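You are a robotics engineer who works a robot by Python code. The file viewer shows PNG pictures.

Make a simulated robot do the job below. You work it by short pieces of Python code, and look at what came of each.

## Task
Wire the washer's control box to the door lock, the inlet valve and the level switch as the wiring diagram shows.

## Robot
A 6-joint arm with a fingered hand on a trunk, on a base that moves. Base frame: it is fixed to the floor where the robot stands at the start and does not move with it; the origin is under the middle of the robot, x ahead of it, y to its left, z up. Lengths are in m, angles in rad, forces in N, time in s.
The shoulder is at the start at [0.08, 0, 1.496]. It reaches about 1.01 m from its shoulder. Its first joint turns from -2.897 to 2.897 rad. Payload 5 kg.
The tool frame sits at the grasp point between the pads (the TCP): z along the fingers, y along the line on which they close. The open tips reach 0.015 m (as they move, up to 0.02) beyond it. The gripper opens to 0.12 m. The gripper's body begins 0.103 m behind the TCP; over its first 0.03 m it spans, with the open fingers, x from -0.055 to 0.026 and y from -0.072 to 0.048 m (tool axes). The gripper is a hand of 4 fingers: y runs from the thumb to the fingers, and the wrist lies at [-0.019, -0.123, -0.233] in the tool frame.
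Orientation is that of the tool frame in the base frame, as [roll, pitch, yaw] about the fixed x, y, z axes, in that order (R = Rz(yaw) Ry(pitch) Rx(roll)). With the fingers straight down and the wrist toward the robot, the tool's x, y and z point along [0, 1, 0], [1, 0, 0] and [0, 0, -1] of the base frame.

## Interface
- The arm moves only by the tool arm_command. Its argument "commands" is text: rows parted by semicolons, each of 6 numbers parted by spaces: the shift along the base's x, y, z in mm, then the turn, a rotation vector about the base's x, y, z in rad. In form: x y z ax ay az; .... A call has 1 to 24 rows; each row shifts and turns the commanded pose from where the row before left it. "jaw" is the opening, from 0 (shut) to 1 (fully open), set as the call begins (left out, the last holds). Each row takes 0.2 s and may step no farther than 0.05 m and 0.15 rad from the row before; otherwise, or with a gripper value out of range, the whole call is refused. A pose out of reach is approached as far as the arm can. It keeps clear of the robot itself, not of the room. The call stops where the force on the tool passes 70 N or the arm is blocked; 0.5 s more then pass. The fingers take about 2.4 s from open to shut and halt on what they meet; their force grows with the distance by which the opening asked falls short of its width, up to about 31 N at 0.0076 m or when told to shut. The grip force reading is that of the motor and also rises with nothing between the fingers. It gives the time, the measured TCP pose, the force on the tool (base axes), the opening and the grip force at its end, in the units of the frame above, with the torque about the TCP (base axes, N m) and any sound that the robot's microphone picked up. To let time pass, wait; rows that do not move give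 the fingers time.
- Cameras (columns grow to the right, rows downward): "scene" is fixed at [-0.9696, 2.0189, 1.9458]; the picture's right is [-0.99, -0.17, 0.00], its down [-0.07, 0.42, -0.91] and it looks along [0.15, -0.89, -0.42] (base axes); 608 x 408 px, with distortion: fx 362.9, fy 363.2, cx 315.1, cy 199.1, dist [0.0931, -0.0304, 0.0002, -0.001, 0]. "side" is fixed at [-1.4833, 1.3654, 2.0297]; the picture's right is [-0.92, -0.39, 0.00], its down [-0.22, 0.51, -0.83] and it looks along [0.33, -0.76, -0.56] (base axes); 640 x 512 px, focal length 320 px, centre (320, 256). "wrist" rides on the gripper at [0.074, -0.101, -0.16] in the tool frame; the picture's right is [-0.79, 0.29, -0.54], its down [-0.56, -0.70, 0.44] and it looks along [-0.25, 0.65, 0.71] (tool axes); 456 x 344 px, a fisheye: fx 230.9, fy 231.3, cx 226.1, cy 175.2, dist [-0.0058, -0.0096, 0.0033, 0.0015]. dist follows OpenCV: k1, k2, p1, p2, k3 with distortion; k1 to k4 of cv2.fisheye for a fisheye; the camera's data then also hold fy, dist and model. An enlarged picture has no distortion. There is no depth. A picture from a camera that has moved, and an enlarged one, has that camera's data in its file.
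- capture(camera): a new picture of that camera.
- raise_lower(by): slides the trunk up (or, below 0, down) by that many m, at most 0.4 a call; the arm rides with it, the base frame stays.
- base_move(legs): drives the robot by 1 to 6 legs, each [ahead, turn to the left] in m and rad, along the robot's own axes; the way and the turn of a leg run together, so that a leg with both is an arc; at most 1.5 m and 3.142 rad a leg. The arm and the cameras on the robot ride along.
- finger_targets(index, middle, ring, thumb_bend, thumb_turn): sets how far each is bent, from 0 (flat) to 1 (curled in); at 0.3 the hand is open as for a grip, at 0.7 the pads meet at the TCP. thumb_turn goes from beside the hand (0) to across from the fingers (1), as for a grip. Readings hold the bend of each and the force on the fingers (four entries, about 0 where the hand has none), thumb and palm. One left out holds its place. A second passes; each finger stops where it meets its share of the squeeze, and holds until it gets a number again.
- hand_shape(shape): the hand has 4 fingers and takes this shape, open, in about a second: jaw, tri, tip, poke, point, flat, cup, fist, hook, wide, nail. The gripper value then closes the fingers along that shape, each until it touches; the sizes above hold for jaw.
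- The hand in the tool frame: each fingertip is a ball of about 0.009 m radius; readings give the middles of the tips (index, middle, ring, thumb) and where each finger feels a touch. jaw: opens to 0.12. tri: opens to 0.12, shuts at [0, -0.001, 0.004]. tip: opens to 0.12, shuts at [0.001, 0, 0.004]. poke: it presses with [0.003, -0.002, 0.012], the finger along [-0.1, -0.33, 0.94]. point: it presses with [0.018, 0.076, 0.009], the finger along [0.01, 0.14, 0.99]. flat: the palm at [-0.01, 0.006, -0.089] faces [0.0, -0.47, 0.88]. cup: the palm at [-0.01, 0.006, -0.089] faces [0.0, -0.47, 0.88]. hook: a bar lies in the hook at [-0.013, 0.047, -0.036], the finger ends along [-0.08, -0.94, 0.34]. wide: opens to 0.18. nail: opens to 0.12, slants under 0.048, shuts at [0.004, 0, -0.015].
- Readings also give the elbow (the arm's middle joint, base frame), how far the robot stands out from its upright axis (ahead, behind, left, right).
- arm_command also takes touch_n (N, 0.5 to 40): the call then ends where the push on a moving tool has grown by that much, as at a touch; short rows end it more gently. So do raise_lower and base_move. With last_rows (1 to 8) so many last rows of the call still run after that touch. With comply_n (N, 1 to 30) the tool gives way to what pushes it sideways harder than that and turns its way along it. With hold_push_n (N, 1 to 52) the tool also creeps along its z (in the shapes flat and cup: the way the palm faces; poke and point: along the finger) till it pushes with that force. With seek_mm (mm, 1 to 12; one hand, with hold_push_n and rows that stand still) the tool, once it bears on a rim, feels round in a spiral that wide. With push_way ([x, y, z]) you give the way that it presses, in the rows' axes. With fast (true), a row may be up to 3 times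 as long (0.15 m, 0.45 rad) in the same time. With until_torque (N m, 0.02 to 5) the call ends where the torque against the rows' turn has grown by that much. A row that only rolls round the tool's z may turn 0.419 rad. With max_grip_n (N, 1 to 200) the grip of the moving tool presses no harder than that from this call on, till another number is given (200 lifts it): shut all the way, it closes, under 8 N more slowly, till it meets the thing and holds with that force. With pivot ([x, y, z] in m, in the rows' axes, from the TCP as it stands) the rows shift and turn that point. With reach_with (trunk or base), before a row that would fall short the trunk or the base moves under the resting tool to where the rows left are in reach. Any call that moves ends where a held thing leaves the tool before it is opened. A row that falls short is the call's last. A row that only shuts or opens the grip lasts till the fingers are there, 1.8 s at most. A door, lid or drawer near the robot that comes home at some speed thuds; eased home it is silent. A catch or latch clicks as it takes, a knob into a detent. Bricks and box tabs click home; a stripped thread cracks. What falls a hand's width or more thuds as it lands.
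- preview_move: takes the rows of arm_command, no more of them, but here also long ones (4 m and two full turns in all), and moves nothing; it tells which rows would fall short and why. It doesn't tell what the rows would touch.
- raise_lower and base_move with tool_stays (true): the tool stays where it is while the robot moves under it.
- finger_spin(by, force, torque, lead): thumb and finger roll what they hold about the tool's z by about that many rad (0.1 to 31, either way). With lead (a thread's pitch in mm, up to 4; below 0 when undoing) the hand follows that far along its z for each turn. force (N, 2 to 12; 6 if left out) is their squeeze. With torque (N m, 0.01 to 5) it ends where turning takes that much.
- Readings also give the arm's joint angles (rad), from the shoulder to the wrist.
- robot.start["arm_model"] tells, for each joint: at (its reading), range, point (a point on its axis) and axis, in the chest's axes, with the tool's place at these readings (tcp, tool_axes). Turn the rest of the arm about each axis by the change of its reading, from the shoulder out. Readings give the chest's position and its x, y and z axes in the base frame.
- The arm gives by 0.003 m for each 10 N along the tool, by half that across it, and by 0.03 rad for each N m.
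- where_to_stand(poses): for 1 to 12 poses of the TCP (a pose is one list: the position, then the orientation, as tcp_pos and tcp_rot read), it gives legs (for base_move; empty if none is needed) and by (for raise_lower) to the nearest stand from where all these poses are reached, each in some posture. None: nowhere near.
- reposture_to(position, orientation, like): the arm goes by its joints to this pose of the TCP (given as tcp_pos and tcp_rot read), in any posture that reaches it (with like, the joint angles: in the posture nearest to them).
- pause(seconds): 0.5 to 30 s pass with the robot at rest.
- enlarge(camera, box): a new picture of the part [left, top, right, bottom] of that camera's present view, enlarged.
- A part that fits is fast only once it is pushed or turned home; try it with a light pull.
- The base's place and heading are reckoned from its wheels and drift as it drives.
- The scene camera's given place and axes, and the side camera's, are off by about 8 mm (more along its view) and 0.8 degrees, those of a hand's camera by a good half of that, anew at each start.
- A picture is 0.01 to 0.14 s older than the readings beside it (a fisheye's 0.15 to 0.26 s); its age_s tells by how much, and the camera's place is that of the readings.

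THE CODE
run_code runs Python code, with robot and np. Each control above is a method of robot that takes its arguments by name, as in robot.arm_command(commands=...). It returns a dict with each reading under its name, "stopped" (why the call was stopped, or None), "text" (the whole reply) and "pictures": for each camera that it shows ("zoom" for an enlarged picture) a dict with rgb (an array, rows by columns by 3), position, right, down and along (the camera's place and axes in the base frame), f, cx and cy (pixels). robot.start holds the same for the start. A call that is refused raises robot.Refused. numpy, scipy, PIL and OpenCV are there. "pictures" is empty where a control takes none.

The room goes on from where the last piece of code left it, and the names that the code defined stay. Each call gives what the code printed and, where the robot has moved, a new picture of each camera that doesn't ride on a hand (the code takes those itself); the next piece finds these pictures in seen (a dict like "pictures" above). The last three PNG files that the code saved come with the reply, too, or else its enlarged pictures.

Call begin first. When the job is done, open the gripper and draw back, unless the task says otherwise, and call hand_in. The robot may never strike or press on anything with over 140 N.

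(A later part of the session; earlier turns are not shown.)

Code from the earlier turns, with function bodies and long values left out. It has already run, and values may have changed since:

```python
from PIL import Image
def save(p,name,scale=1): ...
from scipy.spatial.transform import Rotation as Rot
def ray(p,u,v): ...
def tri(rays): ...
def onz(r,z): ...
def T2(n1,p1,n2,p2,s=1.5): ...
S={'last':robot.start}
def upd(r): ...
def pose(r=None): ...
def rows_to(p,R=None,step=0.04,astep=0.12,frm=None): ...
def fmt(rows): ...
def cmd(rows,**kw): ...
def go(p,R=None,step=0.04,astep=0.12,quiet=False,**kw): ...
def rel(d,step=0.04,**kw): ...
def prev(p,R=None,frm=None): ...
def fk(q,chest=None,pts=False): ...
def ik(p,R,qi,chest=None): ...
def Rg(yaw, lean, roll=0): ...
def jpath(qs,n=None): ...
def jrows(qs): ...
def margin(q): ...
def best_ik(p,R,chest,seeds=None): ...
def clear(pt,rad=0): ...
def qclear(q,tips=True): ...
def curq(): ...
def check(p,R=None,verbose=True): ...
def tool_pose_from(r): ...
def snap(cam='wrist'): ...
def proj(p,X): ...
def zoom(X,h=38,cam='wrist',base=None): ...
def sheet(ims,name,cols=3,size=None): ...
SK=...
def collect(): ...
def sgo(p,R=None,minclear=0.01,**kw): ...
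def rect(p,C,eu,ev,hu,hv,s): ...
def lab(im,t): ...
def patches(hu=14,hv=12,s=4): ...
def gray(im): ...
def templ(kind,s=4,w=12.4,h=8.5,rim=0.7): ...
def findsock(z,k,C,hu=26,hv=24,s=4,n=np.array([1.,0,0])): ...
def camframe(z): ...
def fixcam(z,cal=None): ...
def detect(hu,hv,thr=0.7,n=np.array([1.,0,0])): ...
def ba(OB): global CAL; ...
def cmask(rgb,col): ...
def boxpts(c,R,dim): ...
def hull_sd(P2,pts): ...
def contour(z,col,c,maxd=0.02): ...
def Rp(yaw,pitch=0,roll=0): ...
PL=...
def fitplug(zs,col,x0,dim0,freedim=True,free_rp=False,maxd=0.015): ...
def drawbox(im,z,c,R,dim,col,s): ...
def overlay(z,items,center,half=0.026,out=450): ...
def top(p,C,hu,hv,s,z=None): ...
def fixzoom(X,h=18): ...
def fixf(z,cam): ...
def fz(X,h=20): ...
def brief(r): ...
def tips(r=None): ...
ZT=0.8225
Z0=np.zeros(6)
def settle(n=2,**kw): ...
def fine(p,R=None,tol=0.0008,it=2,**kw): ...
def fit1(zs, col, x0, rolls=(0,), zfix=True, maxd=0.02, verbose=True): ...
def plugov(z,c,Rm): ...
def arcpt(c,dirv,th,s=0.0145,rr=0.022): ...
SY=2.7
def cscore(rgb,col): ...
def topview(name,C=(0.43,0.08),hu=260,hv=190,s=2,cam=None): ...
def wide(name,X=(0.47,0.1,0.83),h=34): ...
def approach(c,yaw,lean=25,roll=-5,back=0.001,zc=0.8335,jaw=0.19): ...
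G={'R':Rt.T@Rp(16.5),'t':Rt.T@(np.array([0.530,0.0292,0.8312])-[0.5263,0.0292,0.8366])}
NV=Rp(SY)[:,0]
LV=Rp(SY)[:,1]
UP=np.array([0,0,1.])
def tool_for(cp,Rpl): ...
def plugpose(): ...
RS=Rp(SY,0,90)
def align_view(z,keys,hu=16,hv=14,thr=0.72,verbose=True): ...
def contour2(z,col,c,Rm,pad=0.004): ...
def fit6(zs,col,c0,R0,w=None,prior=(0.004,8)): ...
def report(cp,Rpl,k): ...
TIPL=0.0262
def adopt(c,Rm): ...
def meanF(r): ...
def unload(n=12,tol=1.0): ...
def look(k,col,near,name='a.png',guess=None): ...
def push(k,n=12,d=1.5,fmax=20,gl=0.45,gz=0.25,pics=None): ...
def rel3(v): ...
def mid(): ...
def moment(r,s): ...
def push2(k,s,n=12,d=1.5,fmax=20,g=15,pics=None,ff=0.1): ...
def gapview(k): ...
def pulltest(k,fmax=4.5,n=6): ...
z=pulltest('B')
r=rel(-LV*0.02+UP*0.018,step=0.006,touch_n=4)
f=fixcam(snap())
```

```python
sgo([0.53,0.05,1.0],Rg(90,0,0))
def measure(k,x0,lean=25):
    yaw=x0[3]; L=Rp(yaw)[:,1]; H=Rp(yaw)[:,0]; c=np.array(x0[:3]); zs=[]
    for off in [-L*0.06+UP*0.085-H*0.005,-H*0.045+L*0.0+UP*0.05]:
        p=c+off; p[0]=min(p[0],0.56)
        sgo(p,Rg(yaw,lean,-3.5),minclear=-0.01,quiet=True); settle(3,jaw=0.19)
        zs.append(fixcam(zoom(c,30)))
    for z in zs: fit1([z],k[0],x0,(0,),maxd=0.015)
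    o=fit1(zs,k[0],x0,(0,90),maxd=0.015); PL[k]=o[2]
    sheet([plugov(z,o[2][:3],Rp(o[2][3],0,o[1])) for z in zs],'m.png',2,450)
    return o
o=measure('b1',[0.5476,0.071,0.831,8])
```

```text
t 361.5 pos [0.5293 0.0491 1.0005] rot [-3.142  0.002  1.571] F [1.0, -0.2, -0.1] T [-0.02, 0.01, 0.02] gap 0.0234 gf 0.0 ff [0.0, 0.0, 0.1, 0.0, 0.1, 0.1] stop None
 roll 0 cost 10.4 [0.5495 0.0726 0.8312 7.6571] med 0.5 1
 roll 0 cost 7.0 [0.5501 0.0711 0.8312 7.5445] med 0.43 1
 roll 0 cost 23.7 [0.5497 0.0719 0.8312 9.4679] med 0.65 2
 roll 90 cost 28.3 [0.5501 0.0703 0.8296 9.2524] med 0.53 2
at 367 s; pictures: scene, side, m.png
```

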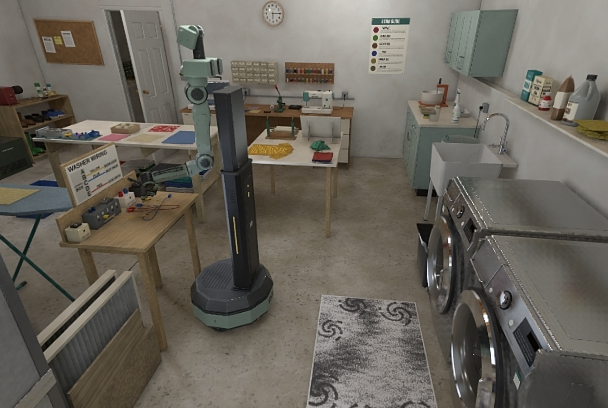

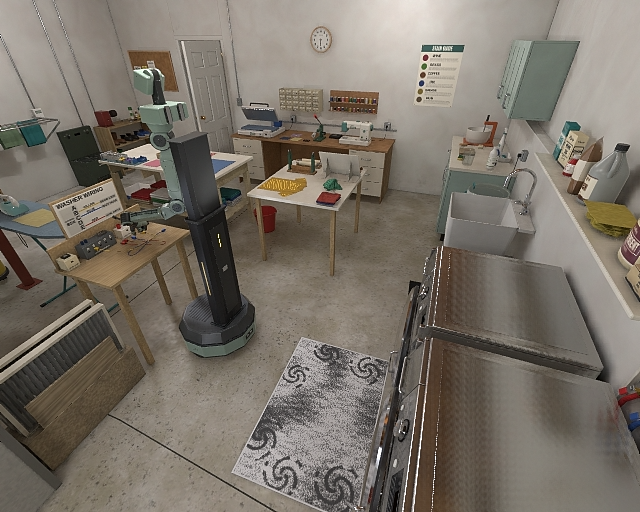

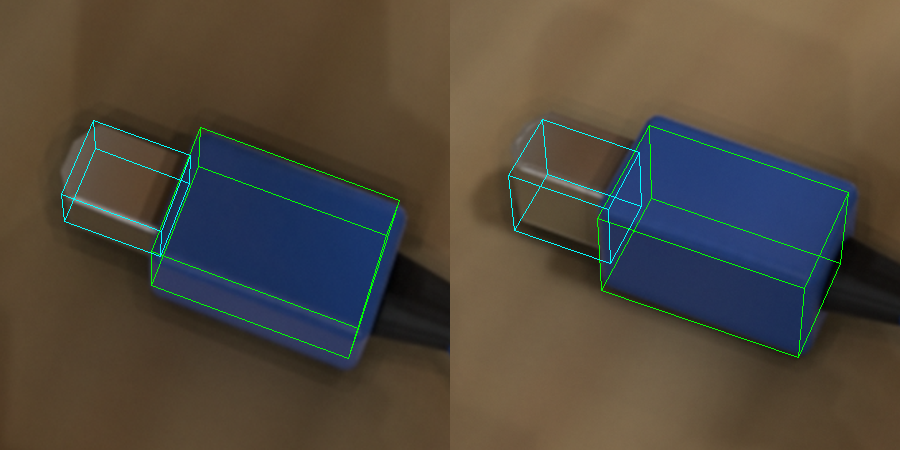

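```python
def pick(k,yaw=None,lean=25,roll=-3.5,grip=25):
    yaw=PL[k][3] if yaw is None else yaw
    c=approach(PL[k],yaw,lean,roll,back=0.0015,zc=0.8330)
    r=S['last']
    if max(r['finger forces'])>0.8: cmd([np.r_[0,0,0.8,0,0,0],Z0])
    ims=[zoom(c,32)]
    r=settle(4,jaw=0,max_grip_n=grip); r=settle(3); brief(r); print(r['fingertips'],tips()[[0,3]].ravel())
    adopt(np.array(PL[k][:3]),Rp(yaw)); ims.append(zoom(c,32))
    r=rel(-Rp(yaw)[:,0]*0.003+UP*0.03,step=0.006); settle(2)
    z=fixcam(zoom(plugpose()[0]+NV*0.005,32)); ims.append(plugov(z,*plugpose())); ims+=fz(plugpose()[0],12)
    sheet(ims,'a.png',3,450)
pick('b1',8)
```

```text
t 370.7 pos [0.5446 0.0716 0.8543] rot [ 3.073 -0.431  0.175] F [0.7, 0.5, 0.3] T [-0.02, 0.0, -0.02] gap 0.0246 gf 0.1 ff [0.0, 0.1, 0.1, 0.0, 0.0, 0.0] stop None
   >> mean force: [0.57, -0.41, 0.15]
t 373.0 pos [0.5462 0.0723 0.8383] rot [ 3.077 -0.431  0.167] F [-0.5, -0.4, 0.0] T [-0.04, -0.01, 0.03] gap 0.0246 gf 0.0 ff [0.0, 0.0, 0.1, 0.0, 0.0, 0.1] stop None
   >> mean force: [0.06, -0.17, 0.09]
tips [0.5524 0.0526 0.8351 0.5445 0.0946 0.8347] want [0.5482 0.0717 0.833 ]
t 375.7 pos [0.5461 0.0723 0.8382] rot [ 3.077 -0.431  0.169] F [0.1, -0.7, -0.3] T [-0.01, 0.0, -0.01] gap 0.0086 gf 24.8 ff [22.6, 0.1, 0.0, 0.0, 22.5, 0.0] stop None
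   >> mean force: [-0.33, 0.07, 0.22] | touch: [[0.002, 0.0061, 0.0048], -, -, [0.0016, -0.0086, 0.0037]]
[[0.0031, 0.0108, 0.0048], [-0.0105, -0.0023, -0.0696], [-0.033, -0.0056, -0.0773], [0.0005, -0.015, 0.0027]] [0.5524 0.0621 0.8358 0.5456 0.0872 0.8351]
t 377.4 pos [0.5416 0.07   0.8682] rot [ 3.077 -0.431  0.169] F [-0.4, 0.0, -0.1] T [0.05, -0.02, 0.01] gap 0.0086 gf 24.9 ff [22.7, 0.0, 0.1, 0.0, 22.7, 0.1] stop None
   >> touch: [[0.0027, 0.0058, 0.0051], -, -, [0.0007, -0.0088, 0.0029]]
at 378 s; pictures: scene, side, a.png
```

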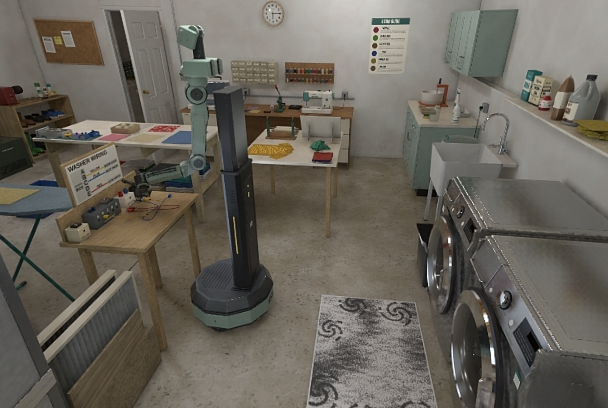

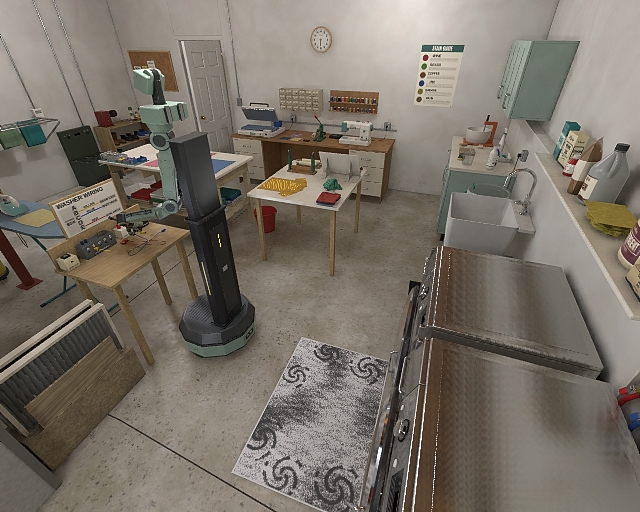

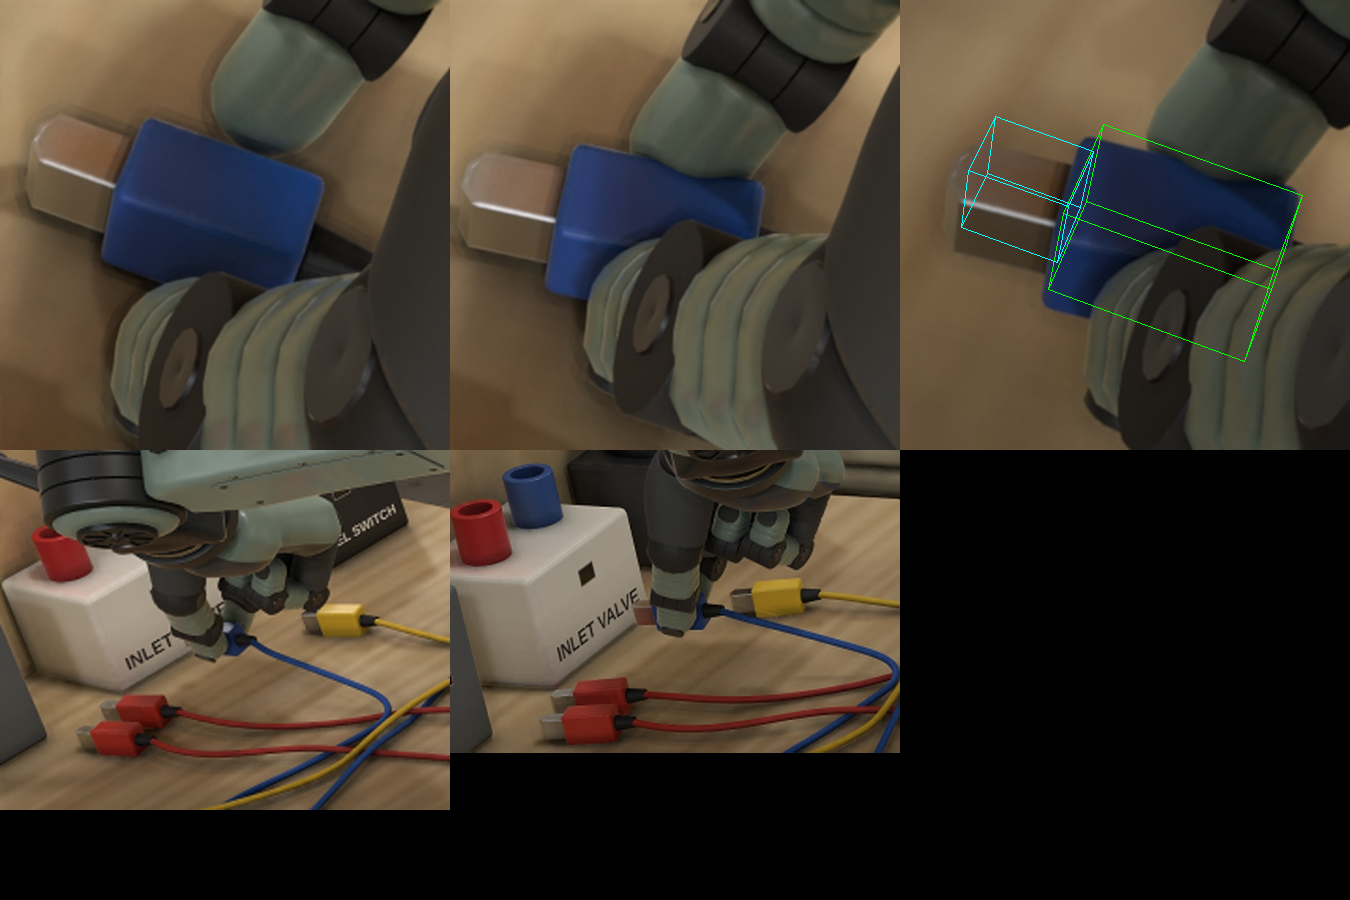

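```python
cp,Rpl=plugpose(); z=fixcam(zoom(cp+NV*0.005,32))
# the plug lines up with the pinch: start from that
ft=np.array(S['last']['fingertips']); m=mid()
c,Rm,x,med=fit6([z],'b',cp+LV*0.002,Rot.from_euler('z',6,degrees=True).as_matrix()@Rpl,prior=(0.0015,3)); print(x,med); adopt(c,Rm); print(G)
for p,R in [([0.53,0.13,0.89],Rg(20,25,10)),([0.53,0.2,0.905],Rg(20,25,40))]:
    sgo(p,R,minclear=-0.01,step=0.015,astep=0.08)
wide('a.png',(0.5,0.18,0.84),32)
p,R=tool_for(SK['C']-NV*(TIPL+0.035)+UP*0.03-LV*0.01,RS); sgo(p,R,minclear=-0.03,step=0.015,astep=0.08)
wide('b.png',(0.5,0.18,0.84),32)
```

```text
[ 0.0888 -0.5279  0.9907 -9.7161 -0.822   0.7556  1.085 ] 0.10627882143679102
{'R': array([[ 0.8931, -0.1511,  0.4237],
       [-0.1144, -0.9872, -0.1111],
       [ 0.4351,  0.0507, -0.899 ]]), 't': array([ 0.0009, -0.0009,  0.007 ])}
t 379.4 pos [0.5311 0.1316 0.8898] rot [-2.955 -0.432  0.268] F [0.1, 0.7, -0.3] T [-0.01, -0.03, 0.01] gap 0.0086 gf 25.8 ff [22.9, 0.1, 0.1, 0.0, 22.7, 0.0] stop None
   >> touch: [[0.0025, 0.0059, 0.005], -, -, [0.0007, -0.0086, 0.003]]
t 381.3 pos [0.5287 0.1986 0.9045] rot [-2.386 -0.326  0.058] F [0.0, -0.6, -1.0] T [0.01, -0.02, 0.02] gap 0.0087 gf 25.2 ff [22.6, 0.0, 0.0, 0.0, 22.4, 0.0] stop None
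   >> touch: [[0.0028, 0.006, 0.0045], -, -, [0.0015, -0.0078, 0.0039]]
t 384.5 pos [0.5366 0.2593 0.9021] rot [-1.521  0.152 -0.398] F [-0.1, 0.1, -0.5] T [0.0, 0.0, 0.01] gap 0.0067 gf 24.9 ff [23.5, 0.0, 0.0, 0.1, 23.4, 0.0] stop None
   >> touch: [[0.002, 0.0069, 0.0044], -, -, [-0.0003, -0.0083, 0.0027]]
at 384 s; pictures: scene, side, a.png, b.png
```

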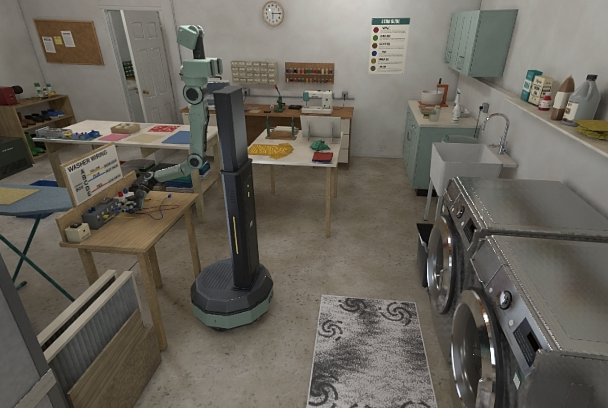

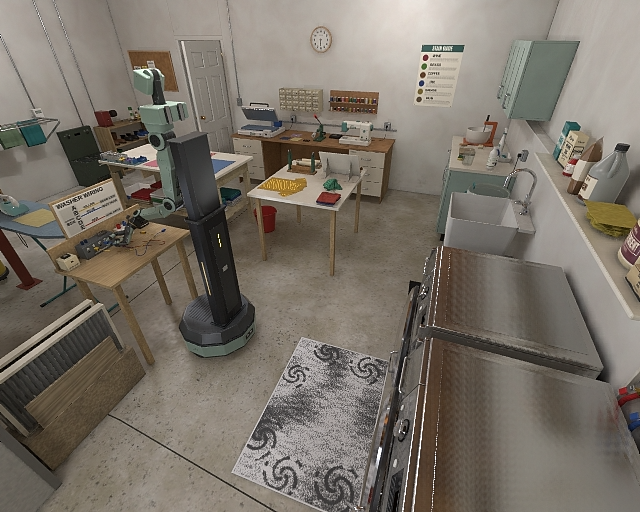

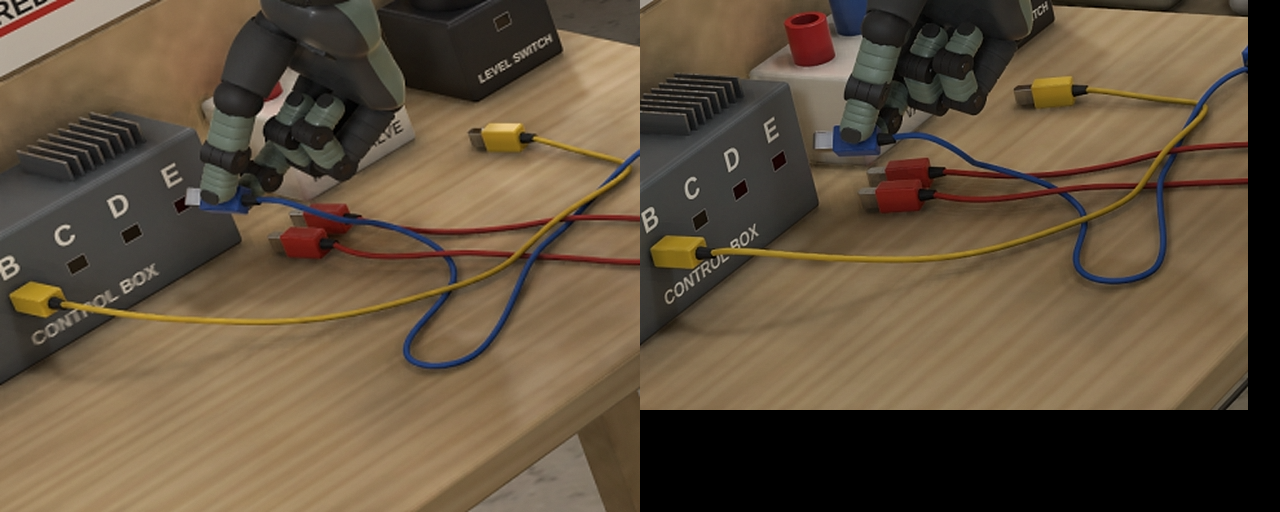

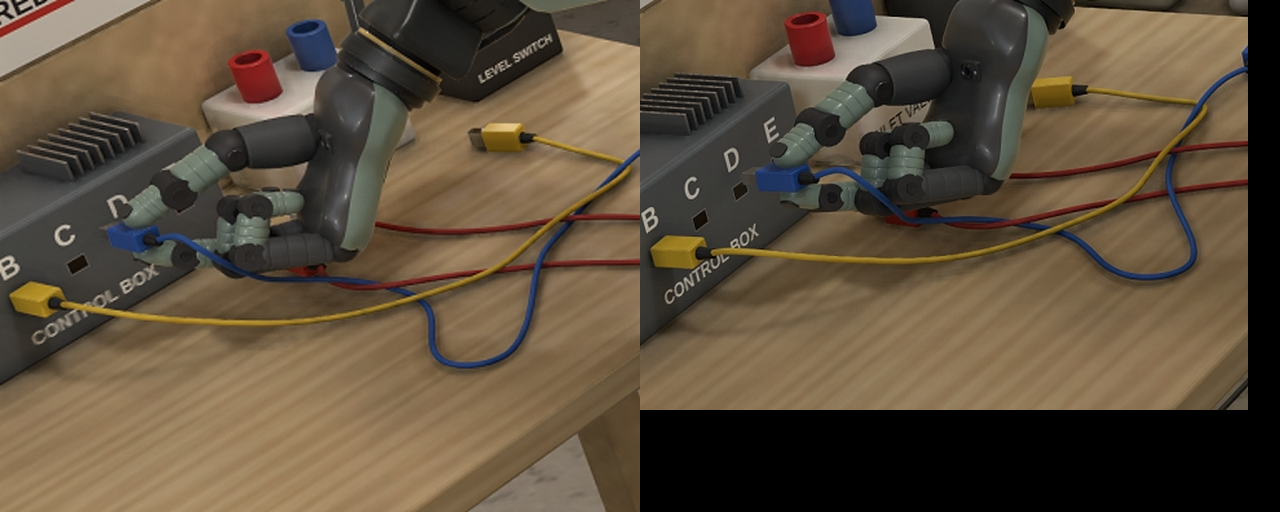

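```python
settle(2)
c,Rm=look('C','b',['A','C','D'])
```

```text
view []
  view [('A', 0.9, [-0.2, -0.2, -0.1]), ('C', 0.89, [0.0, 0.2, -0.2])]
  view [('C', 0.88, [0.0, -0.1, 0.3]), ('D', 0.88, [0.1, 0.2, -0.1])]
fit delta [ 1.4  2.6 -0.3  6.3  0.3  1.5  1. ] med 0.19
nominal: tip vs socket (along,left,up) mm [-36.2  -8.4  32.6] rot err (roll,pitch-down,yaw-left) deg [-0.2  0.1 -0. ]
seen:    tip vs socket (along,left,up) mm [-34.6  -5.1  32.3] rot err (roll,pitch-down,yaw-left) deg [6.1 0.1 1.4]
at 385 s; pictures: scene, side, a.png
```

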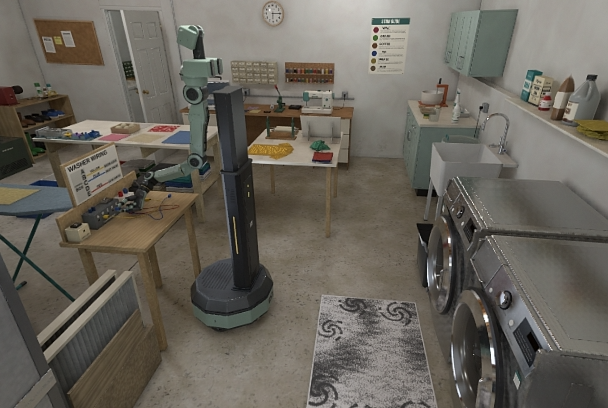

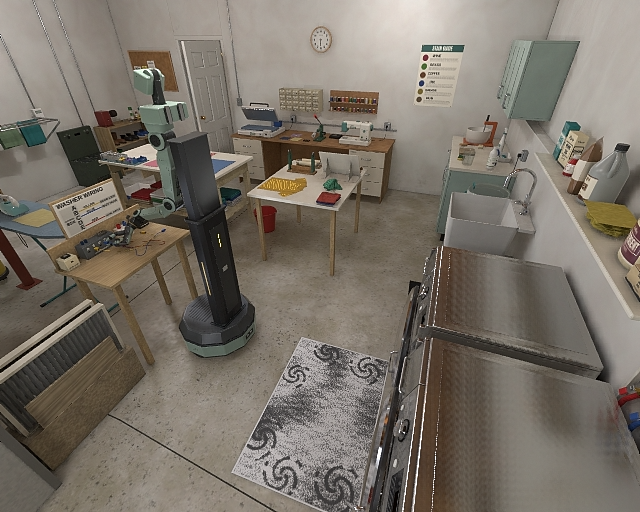

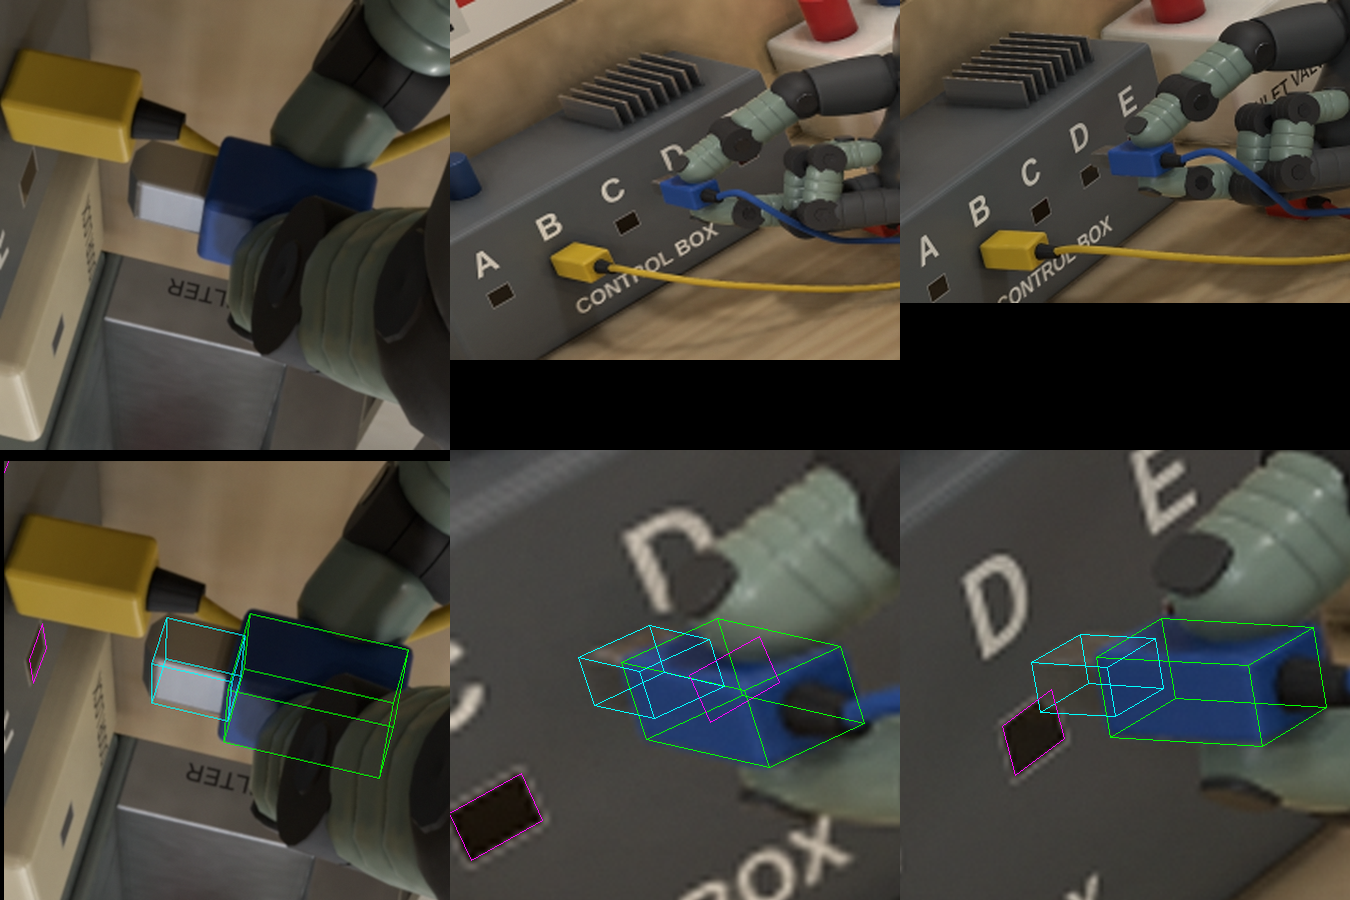

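```python
adopt(c,Rm)
RS2=Rp(SY,0,88)
p,R=tool_for(SK['C']-NV*(TIPL+0.007),RS2)
KN=np.array([[0.012,0.046,-0.05],[-0.013,0.046,-0.05],[-0.035,0.044,-0.058],[0.012,0.048,-0.105],[-0.04,0.048,-0.105]])
print(KN@R.T+p-[0,0,ZT], Rot.from_matrix(R).as_euler('xyz'))
go(p+UP*0.02,R,step=0.005,astep=0.03)
r=go(p,R,step=0.002,touch_n=3); r=settle(3); brief(r)
c,Rm=look('C','b',['A','C','D']); wide('b.png',(0.53,0.2,0.84),22)
```

```text
[[0.5484 0.215  0.0061]
 [0.5259 0.2255 0.0082]
 [0.5029 0.2276 0.0127]
 [0.5253 0.1651 0.0084]
 [0.4784 0.187  0.0129]] [-1.6499  0.0862 -0.4373]
t 386.9 pos [0.5649 0.2659 0.8892] rot [-1.651  0.082 -0.438] F [1.0, -1.0, 1.2] T [-0.04, 0.02, 0.03] gap 0.0065 gf 25.2 ff [23.5, 0.1, 0.0, 0.1, 23.3, 0.1] stop None
   >> touch: [[0.0032, 0.0058, 0.0048], -, -, [0.0001, -0.0089, 0.003]]
t 389.0 pos [0.5639 0.2673 0.8771] rot [-1.652  0.081 -0.438] F [-1.0, -0.5, 0.7] T [-0.04, 0.02, 0.01] gap 0.0065 gf 24.7 ff [23.6, 0.0, 0.1, 0.0, 23.4, 0.0] stop stopped in row 8: the force on the tool changed by as much as was asked; the commanded pose now lies on the row's line, as far along as the tool got
   >> touch: [[0.0021, 0.0058, 0.0048], -, -, [0.0002, -0.0085, 0.0026]] | stopped in row 8: the force on the tool changed by as much as was asked; the commanded pose now lies on the row's line, as far along as the tool got
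t 389.7 pos [0.5639 0.2673 0.8774] rot [-1.65   0.086 -0.438] F [0.1, -0.6, 1.3] T [-0.1, 0.06, -0.04] gap 0.0065 gf 25.0 ff [25.9, 0.0, 0.0, 0.0, 23.4, 0.0] stop None
   >> mean force: [-0.05, 0.16, 0.98] | touch: [[0.0018, 0.0062, 0.0045], -, -, [0.0006, -0.0084, 0.0034]]
  view [('C', 0.83, [-0.0, -1.2, -2.0])]
  view [('A', 0.9, [-0.2, -0.2, -0.1])]
  view [('A', 0.9, [-0.1, -0.3, 0.4]), ('C', 0.84, [0.1, -0.1, 0.3])]
fit delta [-2.5  1.2  1.7  2.7  0.5 -0.7  1.3] med 0.13
nominal: tip vs socket (along,left,up) mm [-6.6  0.3  6.1] rot err (roll,pitch-down,yaw-left) deg [-2. -0. -0.]
seen:    tip vs socket (along,left,up) mm [-9.   1.3  7.6] rot err (roll,pitch-down,yaw-left) deg [ 0.7  0.4 -0.7]
at 390 s; pictures: scene, side, a.png, b.png
```

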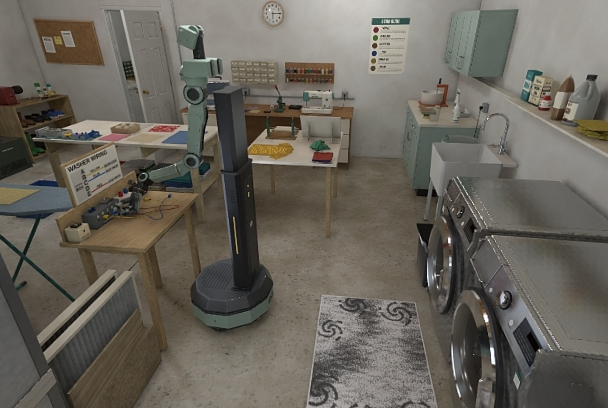

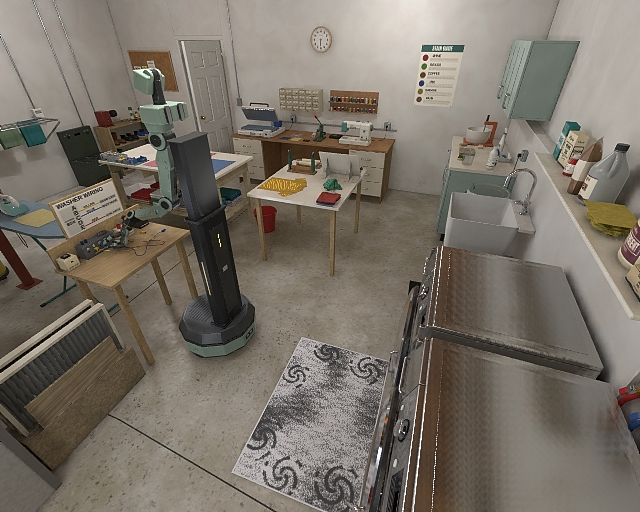

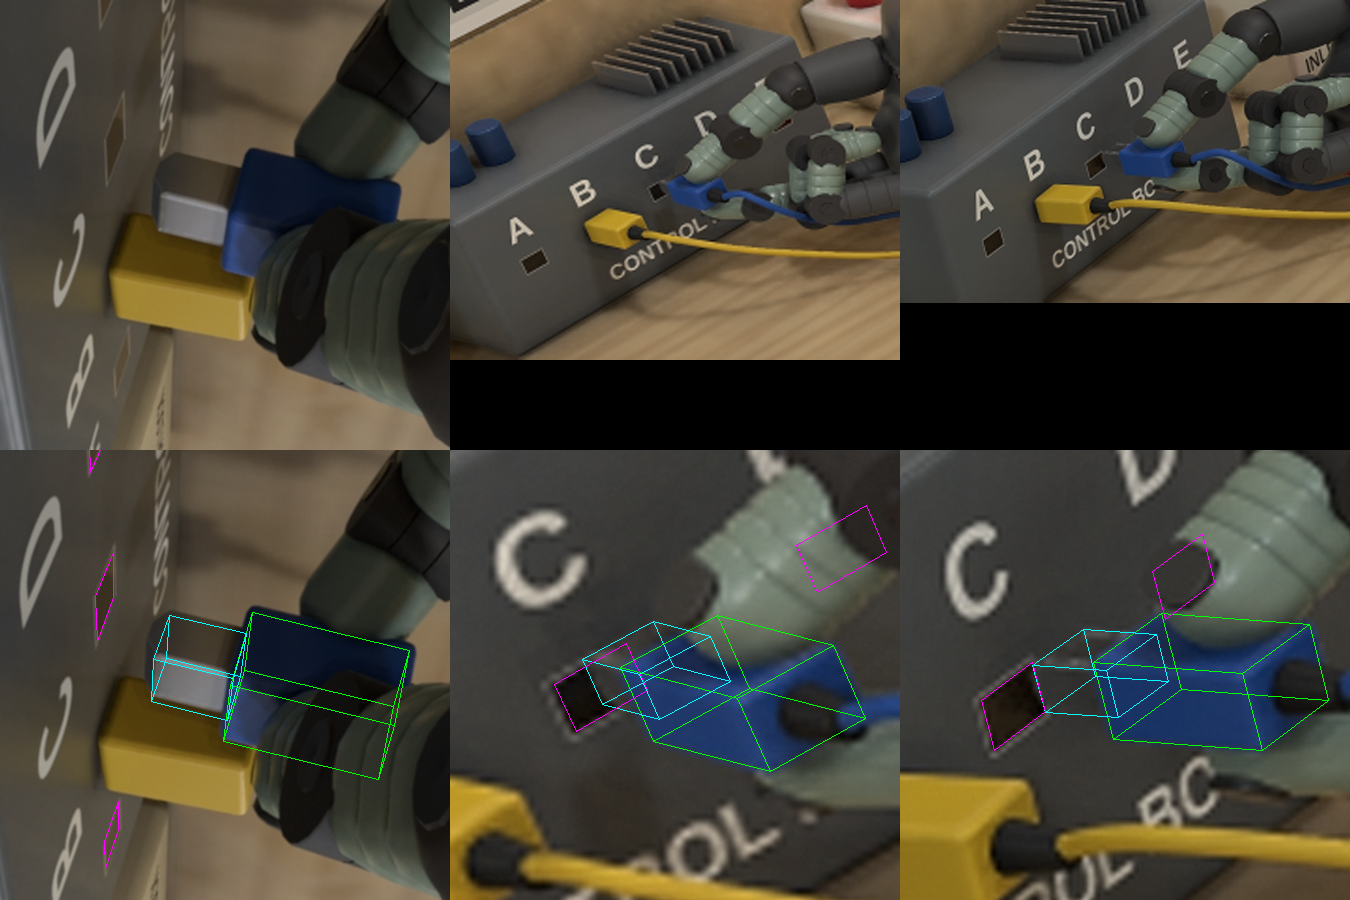

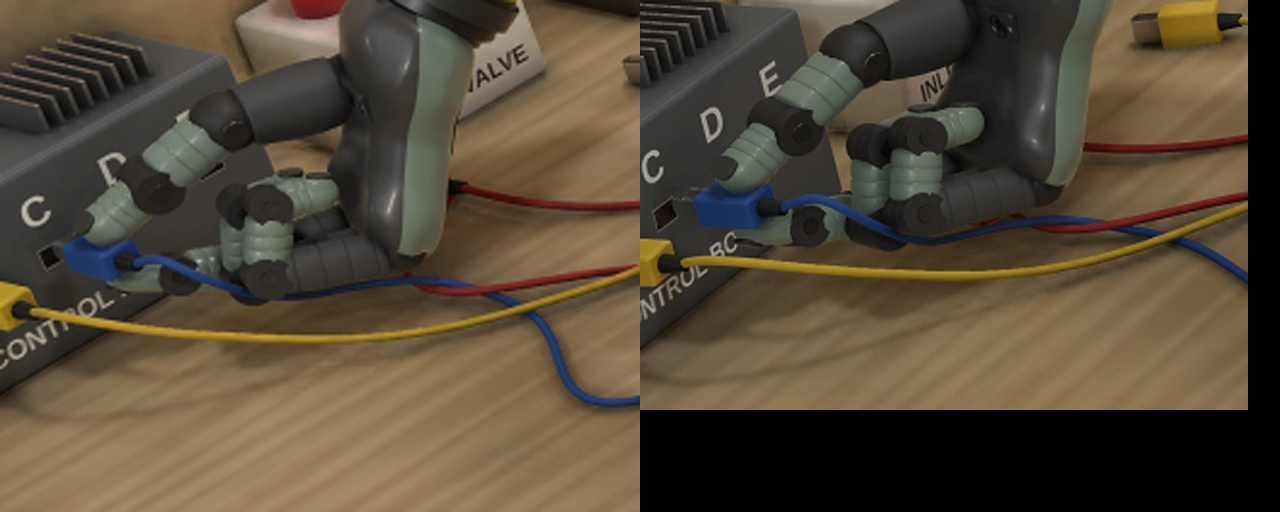

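```python
adopt(c,Rm)
RS3=Rp(SY,-2.5,86)
p,R=tool_for(SK['C']-NV*(TIPL+0.007)+UP*0.001,RS3); print(KN@R.T+p-[0,0,ZT])
go(p+UP*0.008,R,step=0.003,astep=0.02)
r=go(p,R,step=0.0015,touch_n=3); r=settle(3); brief(r)
c,Rm=look('C','b',['A','C','D'])
```

```text
[[0.5504 0.2101 0.0113]
 [0.5278 0.2205 0.0133]
 [0.505  0.2227 0.0184]
 [0.5282 0.1603 0.0185]
 [0.4811 0.182  0.0227]]
t 391.1 pos [0.5638 0.2657 0.8792] rot [-1.738  0.08  -0.429] F [0.1, -0.7, 0.0] T [-0.01, 0.0, -0.01] gap 0.0065 gf 25.4 ff [23.4, 0.0, 0.0, 0.1, 23.4, 0.1] stop None
   >> touch: [[0.002, 0.0066, 0.0057], -, -, [-0.0004, -0.0086, 0.0026]]
t 392.6 pos [0.5677 0.2656 0.8701] rot [-1.737  0.081 -0.431] F [-0.1, 0.3, 0.4] T [-0.03, 0.05, 0.02] gap 0.0065 gf 25.3 ff [23.5, 0.0, 0.0, 0.1, 23.4, 0.1] stop None
   >> touch: [[0.0021, 0.0048, 0.0052], -, -, [0.0, -0.0073, 0.0033]]
t 393.3 pos [0.5673 0.2656 0.8701] rot [-1.738  0.082 -0.429] F [-1.1, 0.9, 0.2] T [-0.03, 0.02, -0.02] gap 0.0065 gf 25.1 ff [23.5, 0.0, 0.0, 0.1, 23.5, 0.0] stop None
   >> mean force: [-0.04, -0.14, -0.25] | touch: [[0.0025, 0.0062, 0.0051], -, -, [-0.0003, -0.0081, 0.0029]]
  view [('C', 0.78, [0.0, -1.2, -1.7])]
  view [('A', 0.9, [-0.2, -0.2, -0.1]), ('C', 0.77, [0.1, 0.3, 0.0])]
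  view [('A', 0.9, [-0.1, -0.3, 0.4]), ('C', 0.76, [0.2, -0.1, 0.4])]
fit delta [ 0.8 -0.   1.   0.4 -0.4 -0.   1.2] med 0.11
nominal: tip vs socket (along,left,up) mm [-5.9 -0.1 -1.6] rot err (roll,pitch-down,yaw-left) deg [-3.9  2.5  0.2]
seen:    tip vs socket (along,left,up) mm [-5.1 -0.1 -0.3] rot err (roll,pitch-down,yaw-left) deg [-3.5  2.1  0.2]
at 393 s; pictures: scene, side, a.png
```

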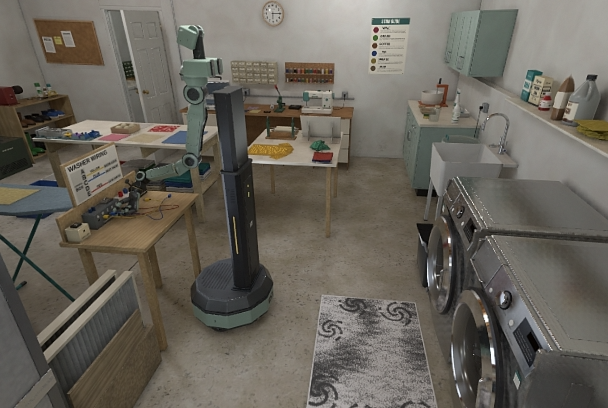

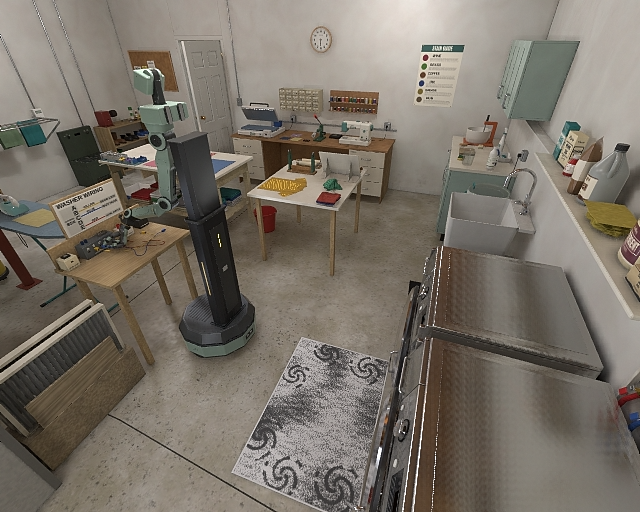

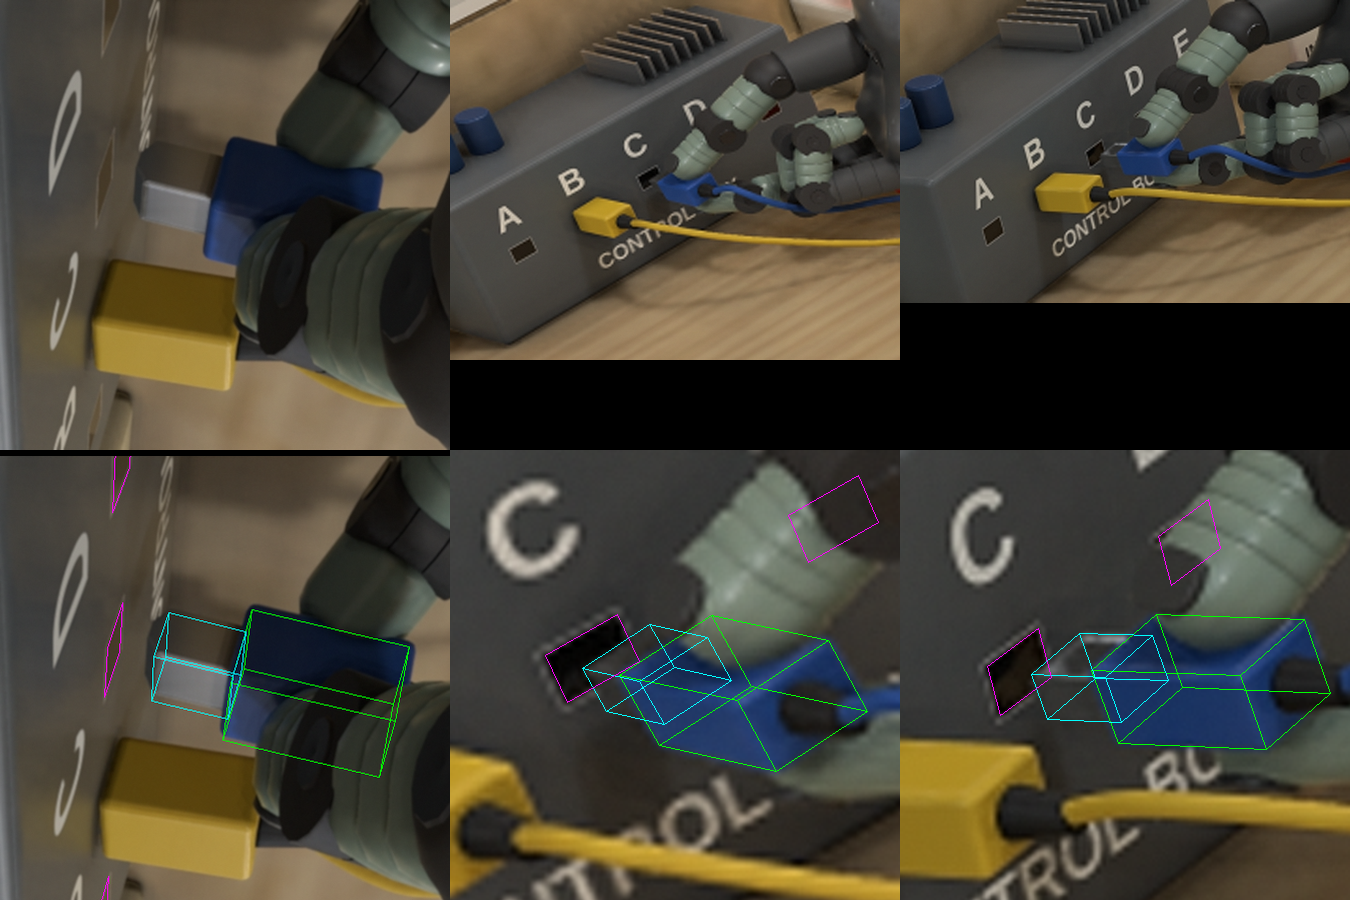

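```python
adopt(c,Rm)
def insert1(k,target=8.0,fmax=11,n=16):
    F=np.zeros(3); cp,Rpl=plugpose(); dep=(cp+Rpl[:,0]*TIPL-SK[k])@NV*1000
    for i in range(n):
        d=2.0 if dep<0 else 1.5
        step=NV*d+LV*np.clip(0.3*(F@LV),-0.8,0.8)+UP*np.clip(0.08*F[2],-0.3,0.3)
        r=cmd([np.r_[step/2,0,0,0]]*2+[Z0,Z0]); F=meanF(r); cp,Rpl=plugpose(); tip=cp+Rpl[:,0]*TIPL-SK[k]; dep=tip@NV*1000
        ex=[l for l in r['text'].split('\n') if 'heard' in l]
        print(i,'tip',rel3(tip),'F',np.array([F@NV,F@LV,F[2]]).round(1),r['ft_torque'],r['finger forces'],ex,r['stopped'] or '')
        if dep>=target or -F@NV>fmax or (dep<2.5 and -F@NV>6) or r['stopped']: break
    return r
r=insert1('C')
sheet([gapview('C')]+fz(SK['C']-NV*0.02,10),'a.png',3,456)
```

```text
0 tip [-4.2 -0.8  1.1] F [ 0.1  0.  -0.3] [0.02, 0.0, -0.06] [23.6, 0.0, 0.0, 0.0, 23.4, 0.0] [] 
1 tip [-0.5  1.2  0. ] F [ 0.  -0.   0.2] [-0.01, 0.01, 0.02] [23.5, 0.0, 0.0, 0.0, 23.3, 0.0] [] 
2 tip [ 1.4  0.6 -0.4] F [ 0.  -0.3 -0. ] [0.01, 0.01, 0.02] [23.4, 0.0, 0.0, 0.0, 23.3, 0.1] [] 
3 tip [ 2.7 -0.2  0.6] F [-0.8  0.9  0.1] [0.01, 0.0, 0.06] [23.3, 0.0, 0.1, 0.0, 23.2, 0.1] [] 
4 tip [3.3 0.3 0.9] F [-1.2  0.2  0.4] [0.0, -0.02, 0.0] [23.5, 0.0, 0.1, 0.0, 23.4, 0.0] [] 
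5 tip [3.9 0.  0.2] F [-3.2 -0.  -0.6] [-0.01, 0.02, 0.02] [23.6, 0.0, 0.0, 0.0, 23.2, 0.0] [] 
6 tip [4.  0.1 0.5] F [-4.1 -0.1 -0.8] [0.02, 0.02, 0.01] [24.0, 0.0, 0.0, 0.0, 22.9, 0.0] [] 
7 tip [ 4.7  0.6 -0.4] F [-6.1 -0.8 -0.7] [0.0, 0.05, 0.05] [23.9, 0.0, 0.0, 0.0, 23.2, 0.0] [] 
8 tip [ 4.9 -1.4 -1.3] F [-7.6 -0.2 -0.8] [0.01, 0.05, 0.06] [23.8, 0.1, 0.0, 0.1, 23.0, 0.1] [] 
9 tip [ 6.8 -1.8 -1.6] F [-9.1 -1.9 -1.5] [-0.13, 0.19, 0.02] [23.8, 2.2, 0.0, 0.1, 23.6, 0.1] [] 
10 tip [ 7.8 -2.4 -1.7] F [-10.8  -2.9   0.8] [-0.12, 0.2, 0.08] [23.8, 2.2, 0.0, 0.1, 24.0, 0.1] [] 
11 tip [ 8.5 -1.9 -2.7] F [-12.7  -1.9   1.2] [-0.19, 0.22, 0.06] [26.0, 3.2, 0.1, 0.1, 26.3, 0.0] []
at 405 s; pictures: scene, side, a.png
```

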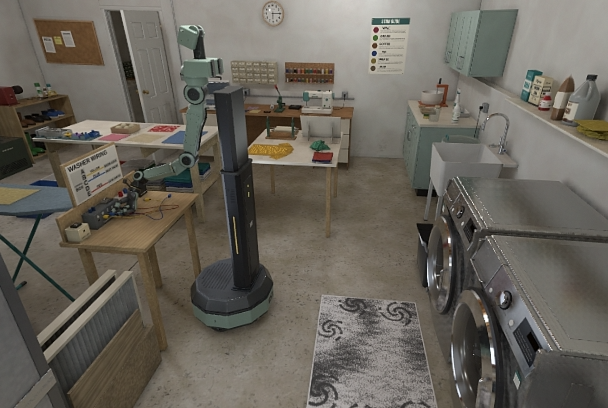

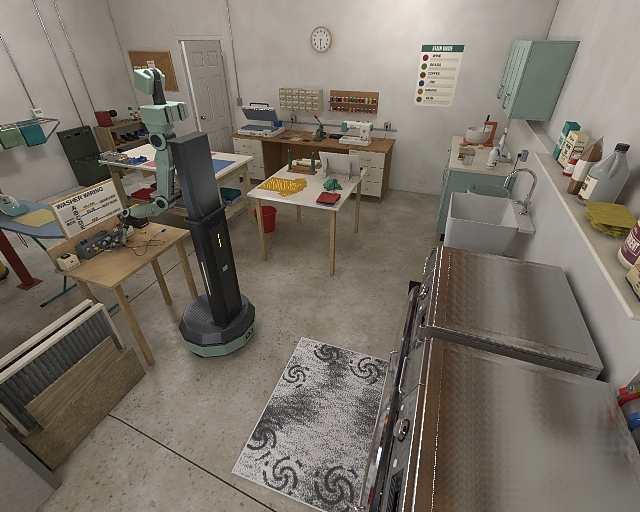

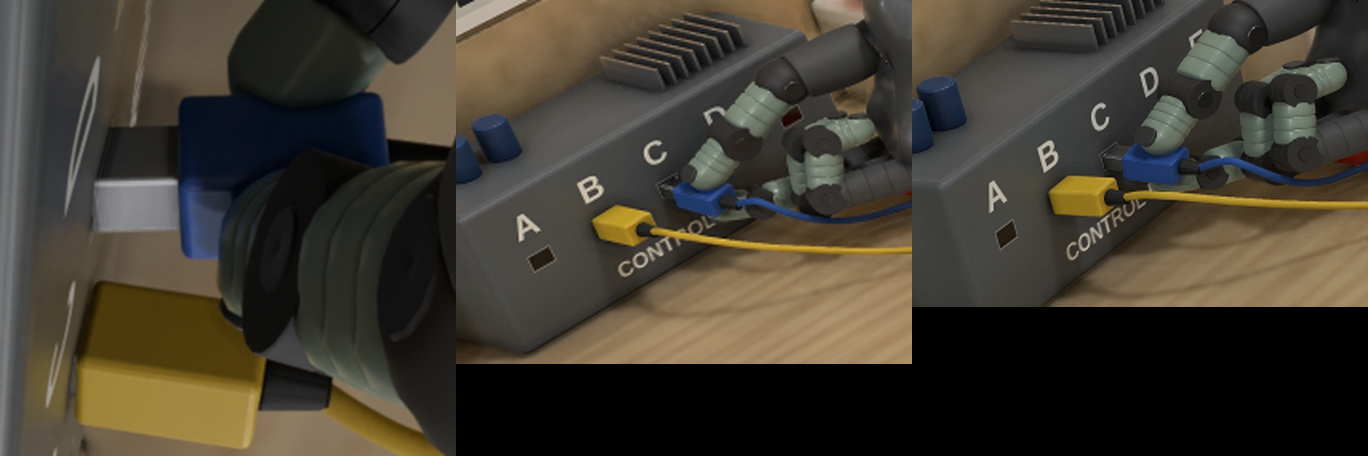

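```python
unload()
r=cmd([np.r_[-NV*2+UP*0.3,0,0,0]]*10+[Z0],touch_n=10); brief(r)
rel(-NV*0.012+UP*0.03,step=0.008)
sheet([snap()]+fz(SK['C']-NV*0.06-LV*0.04,20),'a.png',3,456)
cp,Rpl=plugpose(); zs=[fixcam(zoom(cp+NV*0.005,32))]+fz(cp,13)
c,Rm,x,med=fit6(zs,'b',cp,Rpl,[1,0.5,0.5]); print(x.round(1),med); adopt(c,Rm); sheet([plugov(z,c,Rm) for z in zs],'b.png',3,450)
```

```text
unload [-7.7 -1.  -1.5] [-0.04, 0.1, 0.08] [0.5801 0.2628 0.8698]
 unload [-3.5  0.4 -1.5] [-0.04, 0.05, 0.07] [0.5795 0.2624 0.87  ]
 unload [-1.6 -0.2 -0.5] [-0.14, 0.1, 0.03] [0.5797 0.2635 0.8701]
 unload [-0.8  0.1 -0.1] [-0.03, 0.03, 0.02] [0.5793 0.2636 0.8704]
t 410.8 pos [0.5574 0.2638 0.873 ] rot [-1.74   0.082 -0.431] F [0.4, -0.4, -0.3] T [0.02, -0.02, 0.01] gap 0.0036 gf 24.8 ff [25.1, 0.1, 0.1, 0.0, 25.1, 0.0] stop None
   >> touch: [[0.0014, 0.0065, 0.0049], -, -, [-0.0023, -0.0068, 0.0043]]
t 412.1 pos [0.5474 0.2611 0.9033] rot [-1.74   0.08  -0.432] F [-0.7, -0.1, 0.5] T [0.01, 0.01, -0.05] gap 0.0036 gf 25.1 ff [25.2, 0.0, 0.0, 0.0, 25.0, 0.1] stop None
   >> touch: [[0.0017, 0.0073, 0.0047], -, -, [-0.0027, -0.0063, 0.0037]]
[-3.7  1.4 -3.2  6.3 -6.4  4.   1.4] 0.15886163328081504
at 412 s; pictures: scene, side, a.png, b.png
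```

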